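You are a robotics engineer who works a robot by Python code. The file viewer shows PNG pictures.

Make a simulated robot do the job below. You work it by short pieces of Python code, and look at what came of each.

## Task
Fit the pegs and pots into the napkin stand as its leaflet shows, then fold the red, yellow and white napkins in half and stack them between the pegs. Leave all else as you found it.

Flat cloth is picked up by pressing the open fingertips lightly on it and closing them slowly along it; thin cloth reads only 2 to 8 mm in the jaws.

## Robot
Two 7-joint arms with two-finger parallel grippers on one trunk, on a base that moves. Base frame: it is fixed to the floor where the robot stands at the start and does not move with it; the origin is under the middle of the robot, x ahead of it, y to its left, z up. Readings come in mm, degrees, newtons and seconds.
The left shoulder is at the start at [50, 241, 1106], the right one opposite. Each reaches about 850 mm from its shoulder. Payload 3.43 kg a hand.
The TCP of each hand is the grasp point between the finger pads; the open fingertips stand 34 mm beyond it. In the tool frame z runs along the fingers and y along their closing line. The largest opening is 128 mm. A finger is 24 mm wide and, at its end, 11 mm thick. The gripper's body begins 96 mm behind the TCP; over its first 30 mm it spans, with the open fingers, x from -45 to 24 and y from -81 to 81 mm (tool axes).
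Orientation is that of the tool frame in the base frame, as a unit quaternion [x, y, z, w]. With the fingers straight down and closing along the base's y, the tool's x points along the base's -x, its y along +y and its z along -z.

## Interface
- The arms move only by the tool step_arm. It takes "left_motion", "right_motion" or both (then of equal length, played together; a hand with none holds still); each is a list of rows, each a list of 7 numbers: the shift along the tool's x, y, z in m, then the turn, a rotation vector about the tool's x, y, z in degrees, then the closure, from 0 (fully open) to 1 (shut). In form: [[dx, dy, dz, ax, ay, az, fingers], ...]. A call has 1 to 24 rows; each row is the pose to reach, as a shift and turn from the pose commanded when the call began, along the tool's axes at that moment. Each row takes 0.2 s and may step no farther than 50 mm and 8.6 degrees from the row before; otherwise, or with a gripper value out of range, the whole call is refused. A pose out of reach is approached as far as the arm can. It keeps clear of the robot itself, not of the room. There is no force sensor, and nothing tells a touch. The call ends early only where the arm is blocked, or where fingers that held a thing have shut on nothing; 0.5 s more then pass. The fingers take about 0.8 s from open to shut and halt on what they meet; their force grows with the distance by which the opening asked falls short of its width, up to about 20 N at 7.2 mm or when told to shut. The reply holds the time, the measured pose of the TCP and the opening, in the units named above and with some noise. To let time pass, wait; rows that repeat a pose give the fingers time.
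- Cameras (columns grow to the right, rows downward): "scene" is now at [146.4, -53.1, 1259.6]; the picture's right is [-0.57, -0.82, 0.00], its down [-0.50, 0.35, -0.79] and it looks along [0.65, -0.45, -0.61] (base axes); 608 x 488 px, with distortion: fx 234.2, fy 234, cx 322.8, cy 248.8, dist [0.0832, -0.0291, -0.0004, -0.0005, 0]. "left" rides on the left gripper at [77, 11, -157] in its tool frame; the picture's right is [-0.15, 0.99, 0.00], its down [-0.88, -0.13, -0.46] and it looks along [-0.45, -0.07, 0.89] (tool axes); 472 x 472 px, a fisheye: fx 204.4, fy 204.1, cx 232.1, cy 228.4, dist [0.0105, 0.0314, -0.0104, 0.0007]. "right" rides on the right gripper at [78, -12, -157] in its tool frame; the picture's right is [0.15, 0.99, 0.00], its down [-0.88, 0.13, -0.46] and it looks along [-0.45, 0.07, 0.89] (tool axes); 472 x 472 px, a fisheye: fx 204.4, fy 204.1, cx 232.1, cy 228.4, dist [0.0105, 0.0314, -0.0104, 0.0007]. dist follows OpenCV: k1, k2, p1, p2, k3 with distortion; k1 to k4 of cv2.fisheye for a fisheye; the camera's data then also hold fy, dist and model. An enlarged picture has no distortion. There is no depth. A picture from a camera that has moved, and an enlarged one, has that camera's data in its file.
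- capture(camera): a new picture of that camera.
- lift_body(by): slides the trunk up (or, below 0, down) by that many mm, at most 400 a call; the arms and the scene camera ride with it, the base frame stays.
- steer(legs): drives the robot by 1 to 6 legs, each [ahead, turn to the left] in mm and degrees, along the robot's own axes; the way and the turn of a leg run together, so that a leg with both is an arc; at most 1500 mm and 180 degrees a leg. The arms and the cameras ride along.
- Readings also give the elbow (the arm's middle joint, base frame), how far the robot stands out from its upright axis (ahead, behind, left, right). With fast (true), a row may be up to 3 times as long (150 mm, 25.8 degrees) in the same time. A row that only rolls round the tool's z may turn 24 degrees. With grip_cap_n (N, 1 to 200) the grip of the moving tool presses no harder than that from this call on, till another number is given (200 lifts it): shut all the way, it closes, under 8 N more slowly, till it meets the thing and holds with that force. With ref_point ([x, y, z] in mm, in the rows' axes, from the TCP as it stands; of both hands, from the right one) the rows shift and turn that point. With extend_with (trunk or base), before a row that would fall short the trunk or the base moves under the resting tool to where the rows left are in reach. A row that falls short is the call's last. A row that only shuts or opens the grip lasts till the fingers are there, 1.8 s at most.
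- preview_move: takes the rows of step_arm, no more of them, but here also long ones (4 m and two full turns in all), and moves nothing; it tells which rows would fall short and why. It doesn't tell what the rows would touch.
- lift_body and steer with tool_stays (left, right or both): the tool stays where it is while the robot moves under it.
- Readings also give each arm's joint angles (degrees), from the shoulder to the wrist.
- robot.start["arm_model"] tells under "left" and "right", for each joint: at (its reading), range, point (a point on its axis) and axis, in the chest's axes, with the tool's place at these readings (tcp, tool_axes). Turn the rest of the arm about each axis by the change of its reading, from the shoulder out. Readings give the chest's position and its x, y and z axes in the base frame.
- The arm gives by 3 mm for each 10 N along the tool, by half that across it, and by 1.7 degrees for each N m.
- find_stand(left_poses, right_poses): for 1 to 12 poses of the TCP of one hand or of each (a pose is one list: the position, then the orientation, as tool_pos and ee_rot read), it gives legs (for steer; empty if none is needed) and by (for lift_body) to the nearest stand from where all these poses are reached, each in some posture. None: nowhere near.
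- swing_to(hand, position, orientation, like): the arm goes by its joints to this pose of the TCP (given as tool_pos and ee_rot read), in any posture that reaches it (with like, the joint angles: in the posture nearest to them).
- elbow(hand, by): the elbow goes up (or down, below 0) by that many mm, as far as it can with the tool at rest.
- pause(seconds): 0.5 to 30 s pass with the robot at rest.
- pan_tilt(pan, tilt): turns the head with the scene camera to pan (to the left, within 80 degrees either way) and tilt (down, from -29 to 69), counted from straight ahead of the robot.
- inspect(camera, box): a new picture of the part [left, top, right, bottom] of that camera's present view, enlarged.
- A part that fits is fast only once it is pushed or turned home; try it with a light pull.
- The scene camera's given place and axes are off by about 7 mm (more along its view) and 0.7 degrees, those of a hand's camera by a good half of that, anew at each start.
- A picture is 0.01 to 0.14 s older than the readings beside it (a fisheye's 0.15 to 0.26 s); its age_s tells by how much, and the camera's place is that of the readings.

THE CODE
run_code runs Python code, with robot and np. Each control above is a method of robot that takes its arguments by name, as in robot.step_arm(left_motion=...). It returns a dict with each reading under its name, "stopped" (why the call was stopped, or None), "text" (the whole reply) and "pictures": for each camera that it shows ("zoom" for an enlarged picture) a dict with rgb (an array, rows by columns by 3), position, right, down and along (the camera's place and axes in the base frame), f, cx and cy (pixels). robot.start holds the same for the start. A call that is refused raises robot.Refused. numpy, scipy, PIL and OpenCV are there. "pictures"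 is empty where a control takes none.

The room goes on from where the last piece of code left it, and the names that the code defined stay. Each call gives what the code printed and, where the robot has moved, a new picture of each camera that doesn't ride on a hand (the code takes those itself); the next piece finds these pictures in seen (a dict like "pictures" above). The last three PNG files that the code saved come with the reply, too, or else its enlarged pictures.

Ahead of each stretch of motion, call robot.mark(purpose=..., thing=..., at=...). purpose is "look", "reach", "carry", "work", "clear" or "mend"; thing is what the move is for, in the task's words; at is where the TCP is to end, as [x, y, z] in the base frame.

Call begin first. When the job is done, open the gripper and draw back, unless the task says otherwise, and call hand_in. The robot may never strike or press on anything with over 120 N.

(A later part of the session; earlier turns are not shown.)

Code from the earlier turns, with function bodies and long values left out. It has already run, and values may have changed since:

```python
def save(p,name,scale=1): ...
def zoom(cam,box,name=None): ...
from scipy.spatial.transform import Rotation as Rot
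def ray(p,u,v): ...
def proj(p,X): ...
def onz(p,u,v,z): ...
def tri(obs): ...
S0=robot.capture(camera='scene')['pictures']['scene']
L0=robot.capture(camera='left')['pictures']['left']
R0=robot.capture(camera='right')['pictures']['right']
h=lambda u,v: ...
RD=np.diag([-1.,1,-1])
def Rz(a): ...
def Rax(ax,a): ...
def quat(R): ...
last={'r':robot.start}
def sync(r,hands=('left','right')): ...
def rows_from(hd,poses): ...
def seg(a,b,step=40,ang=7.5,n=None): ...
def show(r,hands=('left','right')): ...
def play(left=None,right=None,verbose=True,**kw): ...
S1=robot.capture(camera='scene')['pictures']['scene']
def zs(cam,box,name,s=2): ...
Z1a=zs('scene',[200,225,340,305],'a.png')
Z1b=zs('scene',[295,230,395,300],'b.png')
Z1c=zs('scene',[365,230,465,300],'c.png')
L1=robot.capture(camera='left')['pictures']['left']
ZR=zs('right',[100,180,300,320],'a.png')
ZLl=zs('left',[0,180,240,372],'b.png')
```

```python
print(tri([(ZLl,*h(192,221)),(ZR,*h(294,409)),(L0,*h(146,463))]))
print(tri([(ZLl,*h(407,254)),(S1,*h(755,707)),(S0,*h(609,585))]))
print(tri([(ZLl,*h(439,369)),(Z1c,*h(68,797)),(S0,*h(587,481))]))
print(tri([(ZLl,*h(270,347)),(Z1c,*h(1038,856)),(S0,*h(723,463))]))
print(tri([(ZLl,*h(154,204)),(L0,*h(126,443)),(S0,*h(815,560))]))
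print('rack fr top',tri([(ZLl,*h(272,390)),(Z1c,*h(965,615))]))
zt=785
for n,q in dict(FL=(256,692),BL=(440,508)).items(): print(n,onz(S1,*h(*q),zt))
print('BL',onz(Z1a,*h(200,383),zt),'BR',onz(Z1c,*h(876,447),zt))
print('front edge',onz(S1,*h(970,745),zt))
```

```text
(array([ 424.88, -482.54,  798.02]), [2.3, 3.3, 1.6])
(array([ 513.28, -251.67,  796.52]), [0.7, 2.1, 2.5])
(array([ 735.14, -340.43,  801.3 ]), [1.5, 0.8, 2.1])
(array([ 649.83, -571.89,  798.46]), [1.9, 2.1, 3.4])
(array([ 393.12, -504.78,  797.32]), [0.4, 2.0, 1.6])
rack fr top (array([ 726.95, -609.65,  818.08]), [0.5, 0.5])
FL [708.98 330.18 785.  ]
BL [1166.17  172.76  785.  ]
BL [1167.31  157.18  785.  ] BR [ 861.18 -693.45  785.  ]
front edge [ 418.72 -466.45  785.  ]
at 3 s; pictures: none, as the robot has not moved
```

```python
zt=798.
FR=np.array([393.1,-504.8,0]);FL=onz(S1,*h(256,692),zt)
d=FL-FR;TH=np.degrees(np.arctan2(-d[0],d[1]));print('TH',TH)
TH=-20.0
RT=Rz(TH)
def T(X): return (np.array(X,float))@RT   # base -> table axes (same origin)
def B(X): return RT@np.array(X,float)
print('FR',T(FR),'FL',T(FL),'BL',T(onz(Z1a,*h(200,383),zt)),'BR',T(onz(Z1c,*h(876,447),zt)))
for n,q in dict(redFL=(298,676),redBL=(413,565),redBR=(546,572),redFR=(486,689),yFL=(520,687),yBL=(570,572),yBR=(716,580),yFR=(719,706),wFL=(755,707),wBL=(741,580),wBR=(900,591)).items(): print(n,T(onz(S1,*h(*q),zt)))
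print('stand bottom',T(onz(Z1a,*h(63,611),zt)),T(onz(Z1a,*h(1121,663),zt)))
for zz in (818,820,822): print(zz,'stand top',T(onz(Z1a,*h(51,565),zz)),T(onz(Z1a,*h(1123,617),zz)))
zs_=820
for n,q in dict(cBL=(265,347),cBR=(1153,379),F1=(274,556),F2=(654,575),B1=(429,365),B2=(752,377),L1=(161,491),L2=(244,404),R1=(852,522),R2=(885,431),red=(968,560),black=(989,480),white=(1006,410)).items(): print(n,T(onz(Z1a,*h(*q),zs_)))
print('hole w',np.linalg.norm(onz(Z1a,*h(638,575),zs_)-onz(Z1a,*h(671,575),zs_)),np.linalg.norm(onz(Z1a,*h(918,560),zs_)-onz(Z1a,*h(1019,560),zs_)))
print('rack',T(onz(Z1c,*h(382,639),zt)),T(onz(Z1c,*h(952,672),zt)))
for q in [(449,551),(589,560),(730,567),(873,576),(420,466),(557,474),(688,482),(824,488)]: print('pegbase',T(onz(Z1c,*h(*q),818)))
for zz in (860,870):
  for q in [(474,387),(620,395),(764,401),(910,409),(443,310),(581,317),(717,322),(857,329)]: print('pegtop',T(onz(Z1c,*h(*q),zz)))
print('pots',T(onz(Z1b,*h(718,630),zt)),T(onz(Z1b,*h(1015,560),zt)))
for q in [(729,440),(1033,375),(627,292)]: print([T(onz(Z1b,*h(*q),zz)) for zz in (855,860)])
# shelf
def onu(p,u,v,U):
    o,d=ray(p,u,v);o=T(o);d=T(d);return o+d*(U-o[0])/d[0]
for U in (1020,1040,1060): print('shelf back',onu(S1,*h(445,340),U),onu(S1,*h(925,343),U))
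print('shelf FR', T(tri([(S1,*h(1003,373)),(S0,*h(776,243))])[0]))
```

```text
TH -20.063243795335378
FR [ 542.04 -339.91    0.  ] FL [543.02 539.01 798.  ] BL [1019.93  533.35  798.  ] BR [1023.11 -346.8   798.  ]
redFL [569.09 507.67 798.  ]
redBL [809.36 493.77 798.  ]
redBR [806.42 260.72 798.  ]
redFR [563.89 266.19 798.  ]
yFL [569.65 225.53 798.  ]
yBL [809.68 219.98 798.  ]
yBR [808.84 -28.   798.  ]
yFR [562.64 -19.74 798.  ]
wFL [565.52 -62.15 798.  ]
wBL [812.77 -69.39 798.  ]
wBR [ 809.23 -316.8   798.  ]
stand bottom [825.81 498.9  798.  ] [827.74  68.66 798.  ]
818 stand top [828.98 501.06 818.  ] [830.16  68.28 818.  ]
820 stand top [826.08 499.02 820.  ] [827.25  68.13 820.  ]
822 stand top [823.18 496.98 822.  ] [824.35  67.97 822.  ]
cBL [1018.97  495.93  820.  ]
cBR [1023.58   66.27  820.  ]
F1 [840.3  412.68 820.  ]
F2 [840.12 256.02 820.  ]
B1 [1007.65  410.13  820.  ]
B2 [1009.09  254.34  820.  ]
L1 [885.12 482.24 820.  ]
L2 [962.68 480.86 820.  ]
R1 [886.28 184.55 820.  ]
R2 [963.47 183.52 820.  ]
red [861.88 132.85 820.  ]
black [925.02 131.94 820.  ]
white [987.58 131.66 820.  ]
hole w 13.142221156599035 40.69687810385424
rack [ 896.6  -167.24  798.  ] [ 893.73 -325.73  798.  ]
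pegbase [ 914.25 -186.85  818.  ]
pegbase [ 912.82 -226.27  818.  ]
pegbase [ 912.52 -265.9   818.  ]
pegbase [ 911.19 -305.43  818.  ]
pegbase [ 963.12 -188.05  818.  ]
pegbase [ 961.89 -228.68  818.  ]
pegbase [ 960.51 -267.11  818.  ]
pegbase [ 960.47 -307.06  818.  ]
pegtop [ 937.56 -192.5   860.  ]
pegtop [ 936.38 -233.7   860.  ]
pegtop [ 936.37 -274.27  860.  ]
pegtop [ 935.2  -314.72  860.  ]
pegtop [ 986.39 -193.45  860.  ]
pegtop [ 985.36 -234.44  860.  ]
pegtop [ 985.62 -274.82  860.  ]
pegtop [ 984.64 -315.73  860.  ]
pegtop [ 919.01 -187.11  870.  ]
pegtop [ 917.86 -227.32  870.  ]
pegtop [ 917.85 -266.91  870.  ]
pegtop [ 916.71 -306.39  870.  ]
pegtop [ 966.68 -188.02  870.  ]
pegtop [ 965.66 -228.03  870.  ]
pegtop [ 965.92 -267.45  870.  ]
pegtop [ 964.97 -307.38  870.  ]
pots [885.77 -17.43 798.  ] [ 932.78 -110.35  798.  ]
[array([900.28, -17.66, 855.  ]), array([891.56, -17.06, 860.  ])]
[array([ 948.3 , -111.61,  855.  ]), array([ 939.01, -109.9 ,  860.  ])]
[array([993.38,  12.01, 855.  ]), array([983.56,  12.25, 860.  ])]
shelf back [1020.    468.4  1139.52] [1020.   -350.71 1143.75]
shelf back [1040.    478.58 1136.31] [1040.   -359.66 1140.64]
shelf back [1060.    488.77 1133.1 ] [1060.   -368.62 1137.52]
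shelf FR [ 792.73 -345.12 1142.5 ]
at 3 s; pictures: none, as the robot has not moved
```

```python
print('knee L',tri([(L0,*h(556,200)),(L1,*h(366,247)),(R0,*h(724,311))]))
print('knee R',tri([(L0,*h(412,218)),(L1,*h(236,280)),(R0,*h(590,273))]))
print('wheel L',onz(L1,*h(410,197),80),'wheel R',onz(R0,*h(535,210),80))
print('trunk screws',tri([(L0,*h(631,41)),(L1,*h(192,143))]),tri([(L0,*h(392,54)),(R0,*h(821,218))]))
for z in (780,798): print('wood table corner',T(onz(S1,*h(157,772),z)),T(onz(S1,*h(418,503),z)))
print('leg feet',T(onz(S1,*h(425,968),0)),T(onz(S0,*h(729,795),0)),T(onz(L1,*h(517,396),0)),T(onz(L1,*h(482,421),0)))
print('room corner',T(onz(S0,*h(905,595),0)),T(onz(S0,*h(968,655),0)))
for z in (1135,1140,1145): print('shelf front',T(onz(S1,*h(361,365),z)),T(onz(S1,*h(1003,373),z)),'back',T(onz(S1,*h(445,340),z)),T(onz(S1,*h(925,343),z)))
# shelf lower front edge seen from the left hand camera
for U in (790,810,830): print(U,onu(ZLl,*h(250,762),U),onu(S1,*h(850,386),U),onu(S1,*h(850,372),U))
a=zs('scene',[170,160,290,230],'a.png');b=zs('scene',[400,160,520,230],'b.png')
```

```text
knee L (array([191.1 , 130.89, 437.73]), [13.5, 5.8, 10.0])
knee R (array([ 188.23, -132.35,  423.68]), [6.5, 4.8, 1.9])
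wheel L [ 56.4  190.09  80.  ] wheel R [  47.33 -197.39   80.  ]
trunk screws (array([104.98, 103.58, 850.79]), [10.1, 10.1]) (array([104.14, -78.37, 850.65]), [8.7, 8.7])
wood table corner [452.98 576.76 780.  ] [1064.36  625.68  780.  ]
wood table corner [442.52 557.05 798.  ] [1031.75  604.2   798.  ]
leg feet [573.34 508.07   0.  ] [ 567.77 -313.04    0.  ] [486.12 598.74   0.  ] [587.4  512.72   0.  ]
room corner [  989.66 -1134.36     0.  ] [  746.84 -1154.55     0.  ]
shelf front [ 815.6   491.61 1135.  ] [ 834.94 -371.17 1135.  ] back [1048.15  482.74 1135.  ] [1076.21 -375.88 1135.  ]
shelf front [ 792.66  475.45 1140.  ] [ 811.32 -356.95 1140.  ] back [1017.03  466.89 1140.  ] [1044.1 -361.5 1140. ]
shelf front [ 769.72  459.28 1145.  ] [ 787.7  -342.73 1145.  ] back [ 985.9   451.04 1145.  ] [1011.98 -347.12 1145.  ]
790 [ 790.     50.45 1126.9 ] [ 790.   -173.11 1128.03] [ 790.   -169.58 1145.45]
810 [ 810.     40.73 1125.69] [ 810.   -179.69 1123.27] [ 810.   -176.04 1141.25]
830 [ 830.     31.01 1124.49] [ 830.   -186.26 1118.51] [ 830.   -182.5  1137.04]
at 3 s; pictures: a.png, b.png
```

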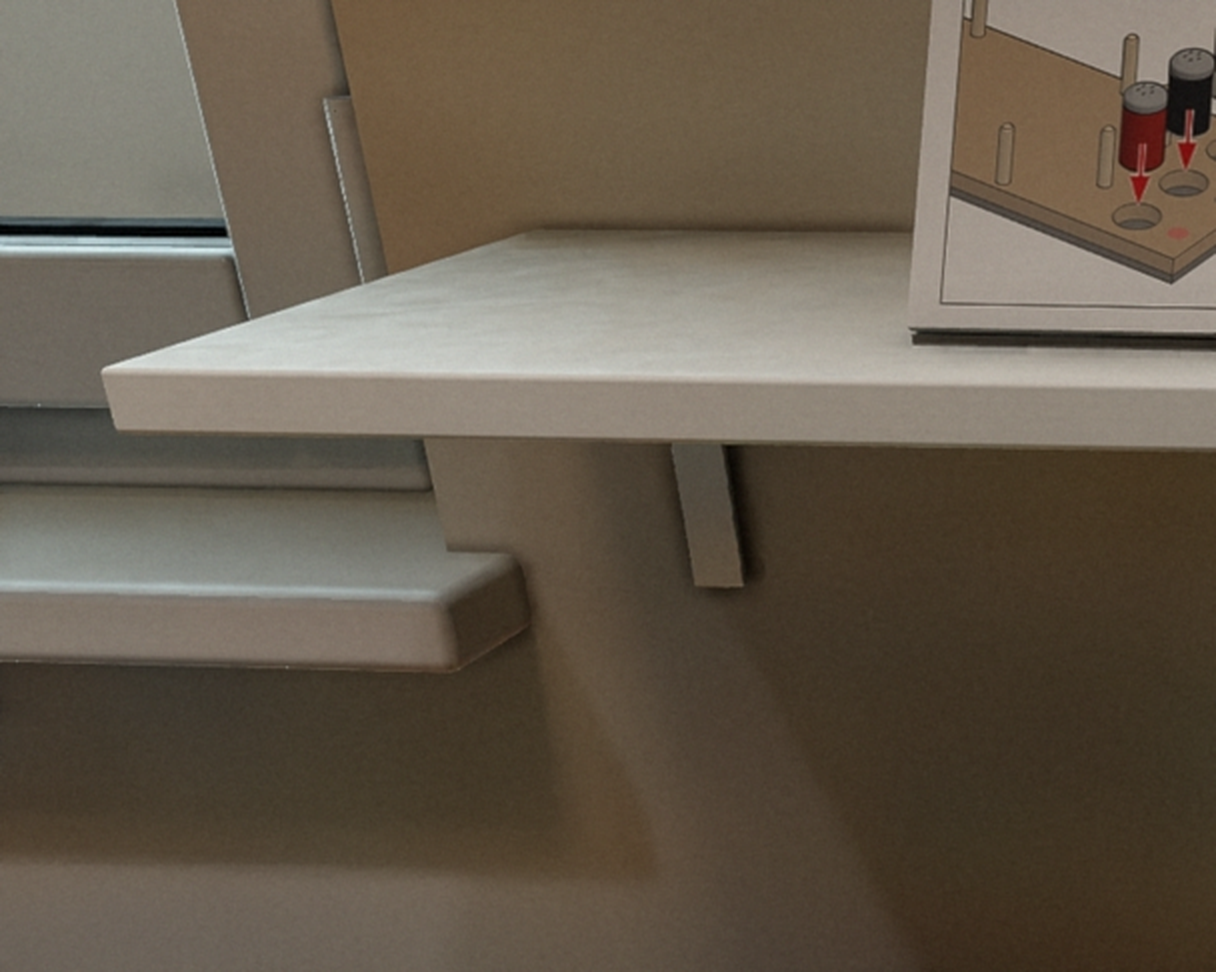

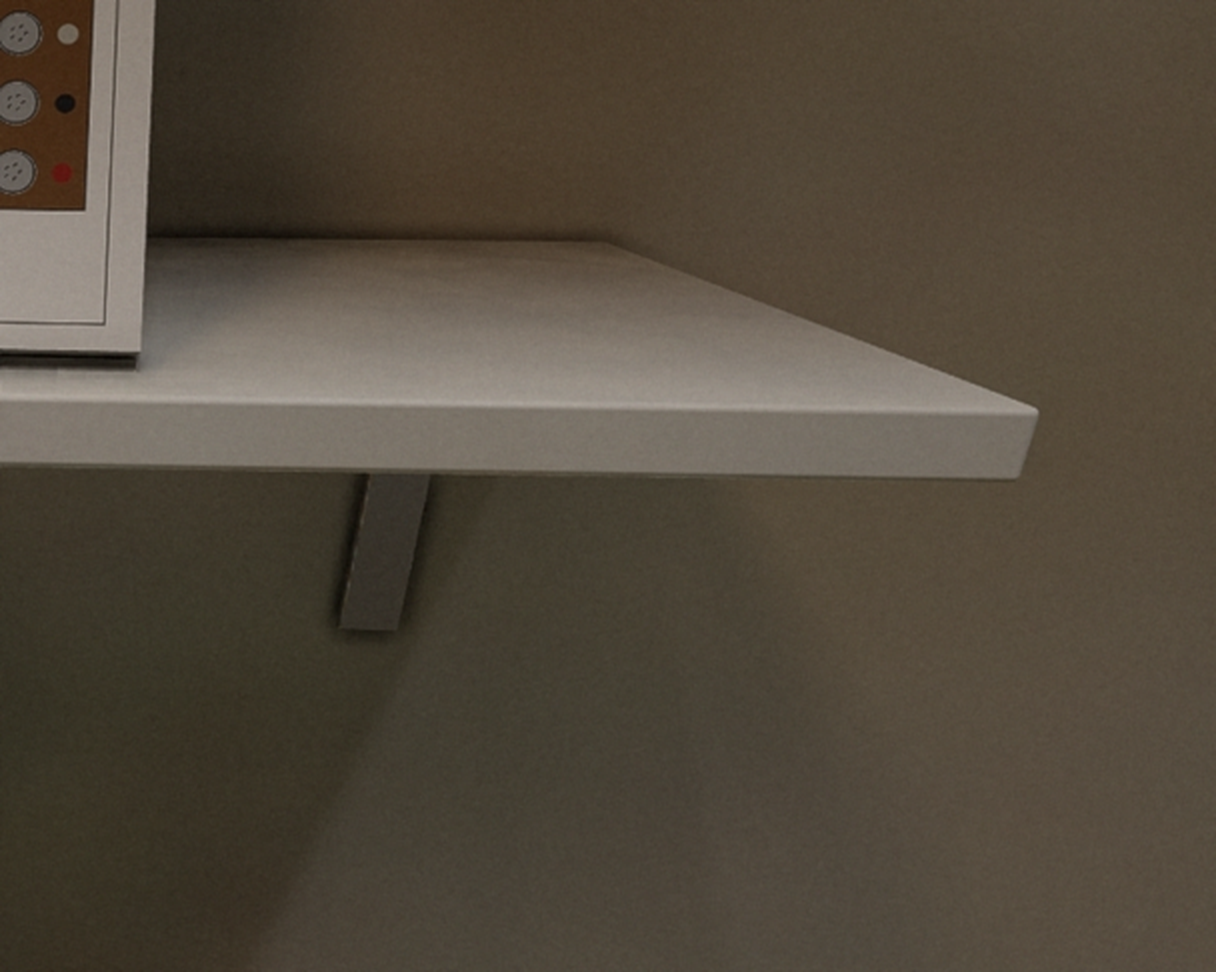

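```python
from scipy.optimize import least_squares
AM=robot.start['arm_model']
def fk(hd,q):
    m=AM[hd];R=np.eye(3);t=np.zeros(3);pts=[]
    for i in range(7):
        a=np.array(m['axis'][i]);a=a/np.linalg.norm(a);p=np.array(m['point'][i])
        pts.append(R@p+t)
        Ri=Rot.from_rotvec(a*np.radians(q[i]-m['at'][i])).as_matrix()
        t=R@(p-Ri@p)+t;R=R@Ri
    return R@np.array(m['tcp'])+t,R@np.array(m['tool_axes']).T,np.array(pts)
print(fk('left',last['r']['left_joint angles'])[0]+[0,0,1105.9])
def ik(hd,p,R,q0,w=0.02):
    m=AM[hd];rg=np.array(m['range'])
    def f(q):
        P,RR,_=fk(hd,q)
        return np.r_[P-p,300*Rot.from_matrix(RR@R.T).as_rotvec(),w*(q-q0)]
    s=least_squares(f,np.clip(q0,rg[:,0]+3,rg[:,1]-3),bounds=(rg[:,0]+2,rg[:,1]-2))
    return s.x,np.linalg.norm(s.fun[:6])
def RT_tool(yaw,pitch,roll=0):
    # tool orientation in table axes: fingers tilted 'pitch' from straight down towards heading 'yaw'
    return Rz(yaw)@Rax([0,1,0],-pitch)@RD@Rz(roll)
def test(stand,hd,poses,q0,zc=1106):
    u,v,hdg=stand;Rb=Rz(hdg);o=np.array([u,v,zc])
    out=[]
    for n,(p,R) in poses.items():
        q,e=ik(hd,Rb.T@(np.array(p)-o),Rb.T@R,np.array(q0,float))
        pts=fk(hd,q)[2]@Rb.T+o
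        print(n,'err %.1f'%e,q.round(),'elb',pts[3].round(),'wr',pts[5].round(),'d %.0f'%np.linalg.norm(pts[5]-pts[1]))
def gp(u,v,z,yaw,pitch,ahead=18):
    R=RT_tool(yaw,pitch);return (np.array([u,v,z])-ahead*R[:,2],R)
poses=dict(r1=gp(913,-187,860,-20,55),r4=gp(912,-305,860,-20,55),r8=gp(961,-307,860,-20,55),B1=gp(1008,410,860,20,55),B2=gp(1008,254,860,0,55),F1=gp(840,412,860,20,55),F2=gp(840,256,860,0,55),L2=gp(963,481,860,25,55),L1=gp(885,481,860,25,55),R1=gp(886,184,860,0,55),potw=gp(886,-17,845,0,55),potk=gp(980,12,845,0,55))
for st in [(290,-100,-15),(300,-130,0),(290,-50,-25)]:
    print(st);test(st,'left',poses,[60,20,-50,70,-40,30,-50],1080)
```

```text
[ 328.96  290.67 1009.67]
(290, -100, -15)
r1 err 0.0 [ 23. -21. -11. 105. -20. -76.   1.] elb [497. -25. 823.] wr [ 718. -116. 1006.] d 402
r4 err 0.0 [ 35. -21. -26.  84. -24. -74.  24.] elb [542. -41. 855.] wr [ 717. -234. 1006.] d 480
r8 err 0.0 [ 42. -21. -21.  73. -22. -68.  23.] elb [569. -47. 879.] wr [ 766. -236. 1006.] d 515
B1 err 0.0 [  54.   84.  -64.   86. -140.   42. -118.] elb [ 524.  404. 1058.] wr [ 813.  339. 1006.] d 472
B2 err 0.0 [ 26.  19.  28.  99.  17. -77. -12.] elb [568. 186. 827.] wr [ 800.  254. 1006.] d 428
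F1 err 0.0 [  54.  114.  -81.  121. -158.   37.  -89.] elb [ 392.  423. 1146.] wr [ 645.  341. 1006.] d 337
F2 err 0.0 [  6.   8.  45. 133.  25. -91. -17.] elb [460. 162. 778.] wr [ 632.  256. 1006.] d 278
L2 err 0.0 [  46.   94.  -62.   87. -138.   36. -113.] elb [ 486.  419. 1088.] wr [ 774.  393. 1006.] d 469
L1 err 0.0 [  48.  108.  -74.  103. -148.   32.  -96.] elb [ 427.  425. 1135.] wr [ 696.  393. 1006.] d 409
R1 err 0.0 [ 16.  -3.  32. 130.   7. -89. -18.] elb [496.  91. 786.] wr [ 678.  184. 1006.] d 294
potw err 0.0 [ 11. -21.  -1. 124. -28. -78.   0.] elb [446.  -7. 800.] wr [678. -17. 991.] d 322
potk err 0.0 [ 28. -21.  16. 107. -23. -71.  -9.] elb [520. -22. 831.] wr [772.  12. 991.] d 397
(300, -130, 0)
r1 err 0.0 [ 27. -21. -24.  96. -13. -74.   4.] elb [497.  -7. 833.] wr [ 718. -116. 1006.] d 438
r4 err 0.0 [ 43. -21. -44.  75. -11. -71.  32.] elb [554. -13. 882.] wr [ 717. -234. 1006.] d 509
r8 err 0.0 [ 52. -21. -44.  61.  -4. -63.  34.] elb [584. -13. 918.] wr [ 766. -236. 1006.] d 546
B1 err 0.0 [ 43.  21.  16.  71.   7. -63.  -4.] elb [562. 226. 884.] wr [ 813.  339. 1006.] d 521
B2 err 0.0 [ 37.  24.  -0.  85.  25. -67.  -2.] elb [535. 236. 864.] wr [ 800.  254. 1006.] d 478
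F1 err 0.0 [ 23.  11.  38. 110.  12. -83. -18.] elb [483. 182. 808.] wr [ 645.  341. 1006.] d 381
F2 err 0.0 [ 10.  19.  20. 123.  28. -83.  -5.] elb [419. 219. 797.] wr [ 632.  256. 1006.] d 326
L2 err 0.0 [ 40.  24.  24.  73.   9. -64.  -7.] elb [545. 246. 879.] wr [ 774.  393. 1006.] d 515
L1 err 0.0 [ 31.  18.  36.  92.  10. -74. -16.] elb [514. 221. 840.] wr [ 696.  393. 1006.] d 453
R1 err 0.0 [ 19.   4.  12. 119.  10. -84.  -9.] elb [470. 136. 794.] wr [ 678.  184. 1006.] d 344
potw err 0.0 [ 14. -21. -11. 115. -24. -76.   1.] elb [441.  -4. 806.] wr [678. -17. 991.] d 363
potk err 0.0 [ 30. -21.   2.  95. -19. -69.  -4.] elb [512.   1. 839.] wr [772.  12. 991.] d 443
(290, -50, -25)
r1 err 0.0 [ 22. -21.  -7. 108. -26. -77.   4.] elb [506. -10. 821.] wr [ 718. -116. 1006.] d 392
r4 err 0.0 [ 35. -21. -20.  85. -31. -74.  25.] elb [550. -35. 855.] wr [ 717. -234. 1006.] d 478
r8 err 0.0 [ 41. -21. -13.  74. -29. -68.  23.] elb [574. -43. 877.] wr [ 766. -236. 1006.] d 510
B1 err 0.0 [  44.  100.  -65.   99. -146.   41.  -97.] elb [ 549.  435. 1113.] wr [ 813.  339. 1006.] d 428
B2 err 0.0 [ 25.  10.  43. 109.   9. -83. -20.] elb [595. 149. 812.] wr [ 800.  254. 1006.] d 385
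F1 err 0.0 [  68.  128.  -96.  130. -162.   42.  -87.] elb [ 401.  449. 1144.] wr [ 645.  341. 1006.] d 293
F2 err 1.5 [  3.   1.  55. 142.  23. -94. -18.] elb [474. 155. 772.] wr [ 633.  257. 1005.] d 237
L2 err 0.0 [  46.  109.  -74.  100. -148.   35.  -91.] elb [ 511.  443. 1143.] wr [ 774.  393. 1006.] d 424
L1 err 0.0 [  57.  121.  -88.  114. -157.   35.  -84.] elb [ 444.  448. 1160.] wr [ 696.  393. 1006.] d 365
R1 err 0.0 [ 15. -10.  41. 138.   1. -91. -22.] elb [506.  72. 787.] wr [ 678.  184. 1006.] d 255
potw err 0.0 [  9. -21.   1. 128. -35. -79.   5.] elb [451.  19. 797.] wr [678. -17. 991.] d 305
potk err 0.0 [ 25. -21.  20. 113. -28. -72.  -6.] elb [522.  -8. 825.] wr [772.  12. 991.] d 372
at 3 s; pictures: none, as the robot has not moved
```

```python
def ik2(hd,p,R,q0,ez,w=0.02):
    m=AM[hd];rg=np.array(m['range'])
    def f(q):
        P,RR,pts=fk(hd,q)
        return np.r_[P-p,300*Rot.from_matrix(RR@R.T).as_rotvec(),w*(q-q0)*0.2,0.02*(pts[3][2]-ez)]
    s=least_squares(f,np.clip(q0,rg[:,0]+3,rg[:,1]-3),bounds=(rg[:,0]+2,rg[:,1]-2))
    return s.x,np.linalg.norm(s.fun[:6])
def test(stand,hd,poses,q0,zc=1106,ez=1080):
    u,v,hdg=stand;Rb=Rz(hdg);o=np.array([u,v,zc])
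    for n,(p,R) in poses.items():
        q,e=ik2(hd,Rb.T@(np.array(p)-o),Rb.T@R,np.array(q0,float),ez-zc)
        pts=fk(hd,q)[2]@Rb.T+o
        print(n,'err %.1f'%e,q.round(),'elb',pts[3].round(),'wr',pts[5].round(),'d %.0f'%np.linalg.norm(pts[5]-pts[1]))
pl=dict(r1=gp(913,-187,860,-20,55),r4=gp(912,-305,860,-25,55),r8=gp(961,-307,860,-25,55),B1=gp(1008,410,860,0,55),B2=gp(1008,254,860,-10,55),F1=gp(840,412,860,0,55),F2=gp(840,256,860,-10,55),L2=gp(963,481,860,0,55),L1=gp(885,481,860,0,55),R1=gp(886,184,860,-10,55),potw=gp(886,-17,845,-10,55),potk=gp(980,12,845,-10,55))
print('left');test((280,-90,-15),'left',pl,[80,40,-80,90,-130,40,-110],1106)
pr=dict(r1=gp(913,-187,860,0,55),r4=gp(912,-305,860,0,55),r8=gp(961,-307,860,0,55),B1=gp(1008,410,860,35,55),B2=gp(1008,254,860,25,55),F1=gp(840,412,860,35,55),F2=gp(840,256,860,25,55),L2=gp(963,481,860,40,55),L1=gp(885,481,860,35,55),R1=gp(886,184,860,20,55),potw=gp(886,-17,845,10,55),potk=gp(980,12,845,10,55))
print('right');test((290,170,15),'right',pr,[30,80,30,100,-100,50,-130],1106)
```

```text
left
r1 err 0.0 [  86.   27. -103.  100. -154.   66.  -90.] elb [ 697.  175. 1080.] wr [ 717. -116. 1006.] d 421
r4 err 0.0 [  86.    8. -103.   81. -149.   60.  -93.] elb [ 695.   73. 1080.] wr [ 723. -217. 1006.] d 491
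r8 err 0.0 [  86.    6. -103.   68. -145.   52. -100.] elb [ 692.   61. 1080.] wr [ 772. -219. 1006.] d 527
B1 err 0.0 [  51.   85.  -66.   76. -102.   20. -166.] elb [ 510.  416. 1084.] wr [ 800.  410. 1006.] d 506
B2 err 0.0 [  68.   80.  -82.   92. -128.   26. -140.] elb [ 535.  404. 1081.] wr [ 803.  290. 1006.] d 454
F1 err 0.0 [  98.  118. -113.  110. -118.   22. -158.] elb [ 342.  436. 1081.] wr [ 632.  412. 1006.] d 384
F2 err 0.0 [ 100.  110. -119.  127. -146.   31. -128.] elb [ 384.  440. 1081.] wr [ 635.  292. 1006.] d 310
L2 err 21.2 [  23.   95.  -50.   79.  -90.   10. -170.] elb [ 477.  428. 1124.] wr [ 751.  457. 1003.] d 497
L1 err 0.1 [  34.  108.  -72.   89. -162.   -6.  -93.] elb [ 432.  431. 1173.] wr [ 677.  481. 1006.] d 464
R1 err 0.0 [  94.   91. -115.  124. -158.   40. -106.] elb [ 483.  427. 1098.] wr [ 681.  220. 1006.] d 320
potw err 0.1 [  91.   51. -115.  122. -162.   69.  -79.] elb [ 653.  297. 1102.] wr [681.  19. 991.] d 332
potk err 0.0 [  84.   53. -103.  103. -157.   54.  -94.] elb [ 646.  305. 1079.] wr [775.  48. 991.] d 410
right
r1 err 0.0 [ -56.   82.   40.  118. -153.   41. -113.] elb [ 464. -353. 1076.] wr [ 705. -187. 1006.] d 348
r4 err 0.0 [ -64.   72.   53.  104. -125.   28. -150.] elb [ 413. -357. 1060.] wr [ 704. -305. 1006.] d 409
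r8 err 0.0 [ -55.   82.   42.   93. -121.   25. -149.] elb [ 464. -353. 1076.] wr [ 753. -307. 1006.] d 447
B1 err 0.0 [  86.    3. -104.   53. -132.   34. -120.] elb [ 698.   34. 1077.] wr [ 838.  291. 1006.] d 563
B2 err 0.0 [  85.   28. -101.   84. -147.   46. -106.] elb [ 706. -103. 1077.] wr [ 819.  166. 1006.] d 482
F1 err 0.0 [  86.    9. -103.   94. -153.   63.  -92.] elb [ 706.    3. 1078.] wr [ 670.  293. 1006.] d 447
F2 err 0.0 [  85.   31. -105.  118. -159.   73.  -85.] elb [ 702. -119. 1078.] wr [ 651.  168. 1006.] d 347
L2 err 0.0 [  86.   -7. -106.   47. -129.   33. -121.] elb [ 680.   82. 1077.] wr [ 804.  347. 1006.] d 575
L1 err 0.0 [  86.   -4. -104.   68. -145.   52. -100.] elb [ 685.   71. 1078.] wr [ 715.  362. 1006.] d 527
R1 err 0.0 [  84.   43. -103.  118. -159.   68.  -89.] elb [ 682. -179. 1077.] wr [ 691.  113. 1006.] d 347
potw err 2.0 [  11.   64.  -25.  128. -162.   62. -122.] elb [ 516. -303.  968.] wr [682. -54. 992.] d 304
potk err 0.0 [  80.   63.  -99.  108. -157.   50.  -99.] elb [ 620. -267. 1076.] wr [775. -24. 991.] d 393
at 3 s; pictures: none, as the robot has not moved
```

```python
pr=dict(r1=gp(913,-187,860,-10,55),r4=gp(912,-305,860,-10,55),r8=gp(961,-307,860,-10,55),mid=gp(830,50,920,10,55),B1=gp(1008,410,860,30,55),B2=gp(1008,254,860,20,55),F1=gp(840,412,860,35,55),F2=gp(840,256,860,25,55),L2=gp(963,481,860,35,55),L1=gp(885,481,860,35,55),R1=gp(886,184,860,20,55),potw=gp(886,-17,845,0,55),potk=gp(980,12,845,0,55),hr=gp(862,133,850,10,55))
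for st,zc in [((295,265,0),1106),((295,250,-8),1106),((295,265,0),1170)]:
    print(st,zc);test(st,'right',pr,[40,60,-60,100,-130,50,-110],zc,1060)
```

```text
(295, 265, 0) 1106
r1 err 0.0 [  60.   74.  -72.  102. -148.   42. -118.] elb [ 437. -269. 1059.] wr [ 708. -151. 1006.] d 415
r4 err 0.0 [  48.   78.  -58.   85. -124.   29. -147.] elb [ 412. -276. 1060.] wr [ 707. -269. 1006.] d 476
r8 err 0.0 [  65.   70.  -75.   72. -117.   27. -154.] elb [ 460. -261. 1059.] wr [ 756. -271. 1006.] d 516
mid err 0.0 [  69.   66.  -76.  132. -148.   64. -113.] elb [ 483. -251. 1059.] wr [ 625.   14. 1066.] d 283
B1 err 0.0 [  82.   -5.  -97.   51. -133.   35. -129.] elb [ 649.   71. 1059.] wr [ 828.  306. 1006.] d 568
B2 err 0.0 [  81.   19.  -95.   76. -144.   43. -116.] elb [ 641.  -58. 1059.] wr [ 813.  183. 1006.] d 504
F1 err 0.0 [  82.    9. -100.   97. -153.   56. -103.] elb [ 651.   -3. 1059.] wr [ 670.  293. 1006.] d 433
F2 err 0.0 [  81.   32. -100.  117. -159.   61.  -99.] elb [ 613. -125. 1059.] wr [ 651.  168. 1006.] d 353
L2 err 0.0 [  82.  -12.  -98.   50. -134.   36. -128.] elb [ 640.  108. 1059.] wr [ 793.  362. 1006.] d 570
L1 err 0.0 [  82.   -6.  -99.   74. -147.   49. -110.] elb [ 648.   73. 1059.] wr [ 715.  362. 1006.] d 511
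R1 err 0.0 [  80.   41.  -97.  113. -156.   55. -104.] elb [ 588. -165. 1059.] wr [ 691.  113. 1006.] d 371
potw err 0.0 [  73.   64.  -92.  117. -160.   54. -101.] elb [ 494. -245. 1059.] wr [678. -17. 991.] d 355
potk err 0.0 [  78.   48.  -95.   95. -153.   49. -105.] elb [ 563. -193. 1059.] wr [772.  12. 991.] d 442
hr err 0.0 [  80.   46. -100.  120. -162.   64.  -94.] elb [ 571. -184. 1061.] wr [657.  97. 996.] d 339
(295, 250, -8) 1106
r1 err 0.0 [  74.   60.  -87.   96. -147.   43. -116.] elb [ 439. -275. 1059.] wr [ 708. -151. 1006.] d 438
r4 err 0.0 [  70.   65.  -81.   80. -126.   30. -144.] elb [ 412. -286. 1059.] wr [ 707. -269. 1006.] d 492
r8 err 0.0 [  75.   56.  -85.   66. -117.   28. -152.] elb [ 460. -264. 1059.] wr [ 756. -271. 1006.] d 533
mid err 0.0 [  77.   51.  -83.  125. -148.   63. -113.] elb [ 482. -251. 1059.] wr [ 625.   14. 1066.] d 317
B1 err 10.5 [  78.  -21.  -90.   33. -127.   31. -147.] elb [ 602.   94. 1046.] wr [ 820.  297. 1005.] d 596
B2 err 0.0 [  82.    4.  -97.   63. -138.   38. -123.] elb [ 615.  -38. 1059.] wr [ 813.  183. 1006.] d 542
F1 err 0.0 [  82.   -4. -100.   87. -150.   51. -107.] elb [ 618.    1. 1059.] wr [ 670.  293. 1006.] d 471
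F2 err 0.0 [  82.   20. -100.  108. -156.   58. -102.] elb [ 591. -122. 1059.] wr [ 651.  168. 1006.] d 391
L2 err 27.6 [  76.  -21.  -90.   44. -135.   34. -139.] elb [ 600.   95. 1038.] wr [ 777.  335. 1003.] d 581
L1 err 0.0 [  81.  -20. -100.   60. -142.   42. -117.] elb [ 607.   86. 1059.] wr [ 715.  362. 1006.] d 548
R1 err 0.0 [  81.   27.  -98.  104. -153.   52. -107.] elb [ 572. -158. 1059.] wr [ 691.  113. 1006.] d 407
potw err 0.0 [  78.   49.  -97.  109. -158.   54. -101.] elb [ 492. -243. 1059.] wr [678. -17. 991.] d 385
potk err 0.0 [  81.   33.  -97.   85. -151.   47. -107.] elb [ 554. -183. 1059.] wr [772.  12. 991.] d 475
hr err 0.0 [  81.   32. -101.  112. -159.   62.  -96.] elb [ 557. -179. 1059.] wr [657.  97. 996.] d 375
(295, 265, 0) 1170
r1 err 0.0 [  33.   66.  -47.   97. -156.   40. -122.] elb [ 431. -254. 1060.] wr [ 708. -151. 1006.] d 435
r4 err 0.0 [  24.   68.  -32.   80. -130.   28. -154.] elb [ 412. -259. 1061.] wr [ 707. -269. 1006.] d 494
r8 err 0.0 [  42.   62.  -47.   67. -123.   27. -162.] elb [ 462. -242. 1061.] wr [ 756. -271. 1006.] d 532
mid err 0.0 [  44.   62.  -61.  129. -161.   61. -117.] elb [ 465. -241. 1060.] wr [ 625.   14. 1066.] d 299
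B1 err 0.0 [  68.   -8.  -83.   43. -146.   32. -138.] elb [ 628.   88. 1060.] wr [ 828.  306. 1006.] d 583
B2 err 0.0 [  68.   17.  -86.   71. -154.   41. -121.] elb [ 627.  -47. 1060.] wr [ 813.  183. 1006.] d 520
F1 err 0.1 [  77.    7. -106.   92. -162.   52.  -97.] elb [ 646.    7. 1095.] wr [ 670.  293. 1006.] d 452
F2 err 16.9 [  84.   28. -112.  111. -162.   55.  -90.] elb [ 625. -104. 1132.] wr [ 661.  173. 1022.] d 380
L2 err 0.0 [  68.  -15.  -85.   42. -147.   33. -137.] elb [ 618.  123. 1060.] wr [ 793.  362. 1006.] d 584
L1 err 0.0 [  69.   -6.  -94.   68. -158.   46. -114.] elb [ 630.   78. 1059.] wr [ 715.  362. 1006.] d 527
R1 err 9.7 [  59.   39.  -81.  107. -162.   53. -116.] elb [ 563. -157. 1042.] wr [ 697.  110. 1014.] d 395
potw err 16.9 [  24.   50.  -37.  110. -162.   55. -132.] elb [ 443. -206.  985.] wr [ 686.  -30. 1003.] d 384
potk err 1.2 [  71.   45.  -95.   89. -162.   44. -100.] elb [ 564. -181. 1091.] wr [773.  12. 992.] d 464
hr err 23.4 [  99.   31. -132.  113. -162.   57.  -68.] elb [ 617. -124. 1199.] wr [ 669.  109. 1016.] d 369
at 3 s; pictures: none, as the robot has not moved
```

```python
tg=B([295,265,0]);a=np.degrees(np.arctan2(tg[1],tg[0]));dist=np.hypot(tg[0],tg[1])
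robot.mark(purpose='reach',thing='pegs and napkin stand',at=(tg+Rz(-20)@np.array([287,-334,972])).round().tolist())
r=robot.steer(legs=[[0,float(a)],[float(dist),0],[0,float(-20-a)]]);last['r']=r
print(r['text']);sync(r)
r=robot.pan_tilt(pan=-12,tilt=42)
S2=robot.capture(camera='scene')['pictures']['scene'];save(S2,'scene.png',2)
print(T(r['chest position']),T(r['left_tool_pos']),T(r['right_tool_pos']))
```

```text
time: 9.0
left_tool_pos: [776.8, 309.0, 1009.8]
left_ee_rot: [0.174, 0.985, -0.001, 0.001]
left_width: 127.9
left_joint angles: [104.4, 69.4, -76.1, 125.2, -69.3, 108.8, -120.2]
left_elbow: [708.0, 583.0, 1142.0]
right_tool_pos: [525.1, -263.1, 972.3]
right_ee_rot: [0.172, 0.985, 0.0, 0.001]
right_width: 127.9
right_joint angles: [-6.4, 100.8, 25.9, 134.2, -68.8, 95.8, -131.6]
right_elbow: [254.0, -389.0, 1170.0]
trunk travel left (down, up): [-277.0, 124.0]
robot x, y, heading: [369.6, 147.1, -19.8]
stands out: [380.0, 280.0, 590.0, 610.0]
chest position: [368.3, 148.4, 1105.7]
chest axes: [[0.9405, -0.3399, 0.0], [0.3399, 0.9405, -0.0002], [0.0001, 0.0002, 1.0]]
head pan, tilt: [-15.0, 27.1]
[ 295.31  265.19 1105.7 ] [ 624.47  555.8  1009.9 ] [583.3  -67.89 972.1 ]
at 10 s; pictures: scene, scene.png
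```

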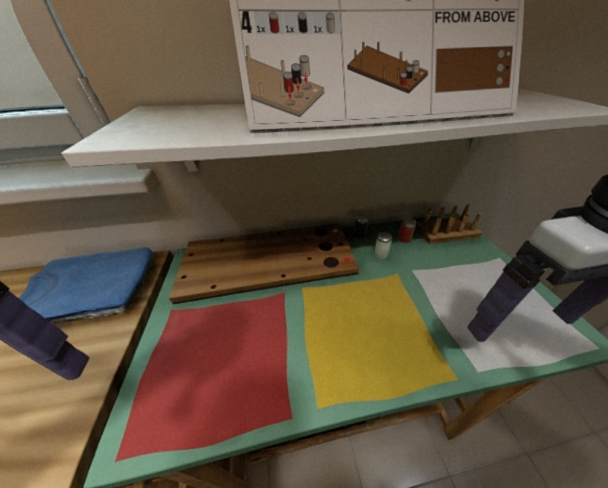

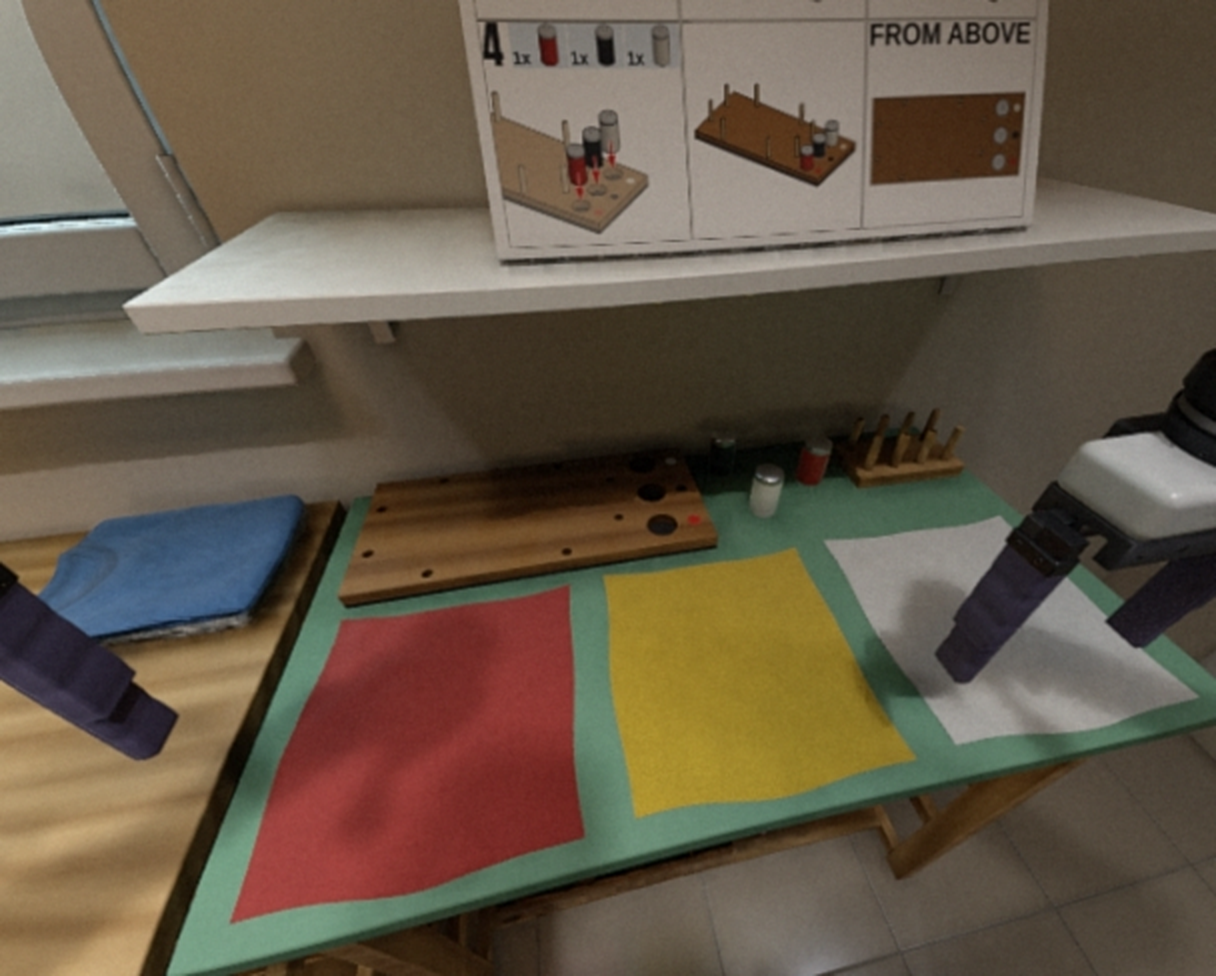

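```python
Z2a=zs('scene',[165,220,275,310],'a.png')
Z2b=zs('scene',[268,205,378,295],'b.png')
Z2c=zs('scene',[390,185,490,265],'c.png')
```

```text
at 10 s; pictures: a.png, b.png, c.png
```

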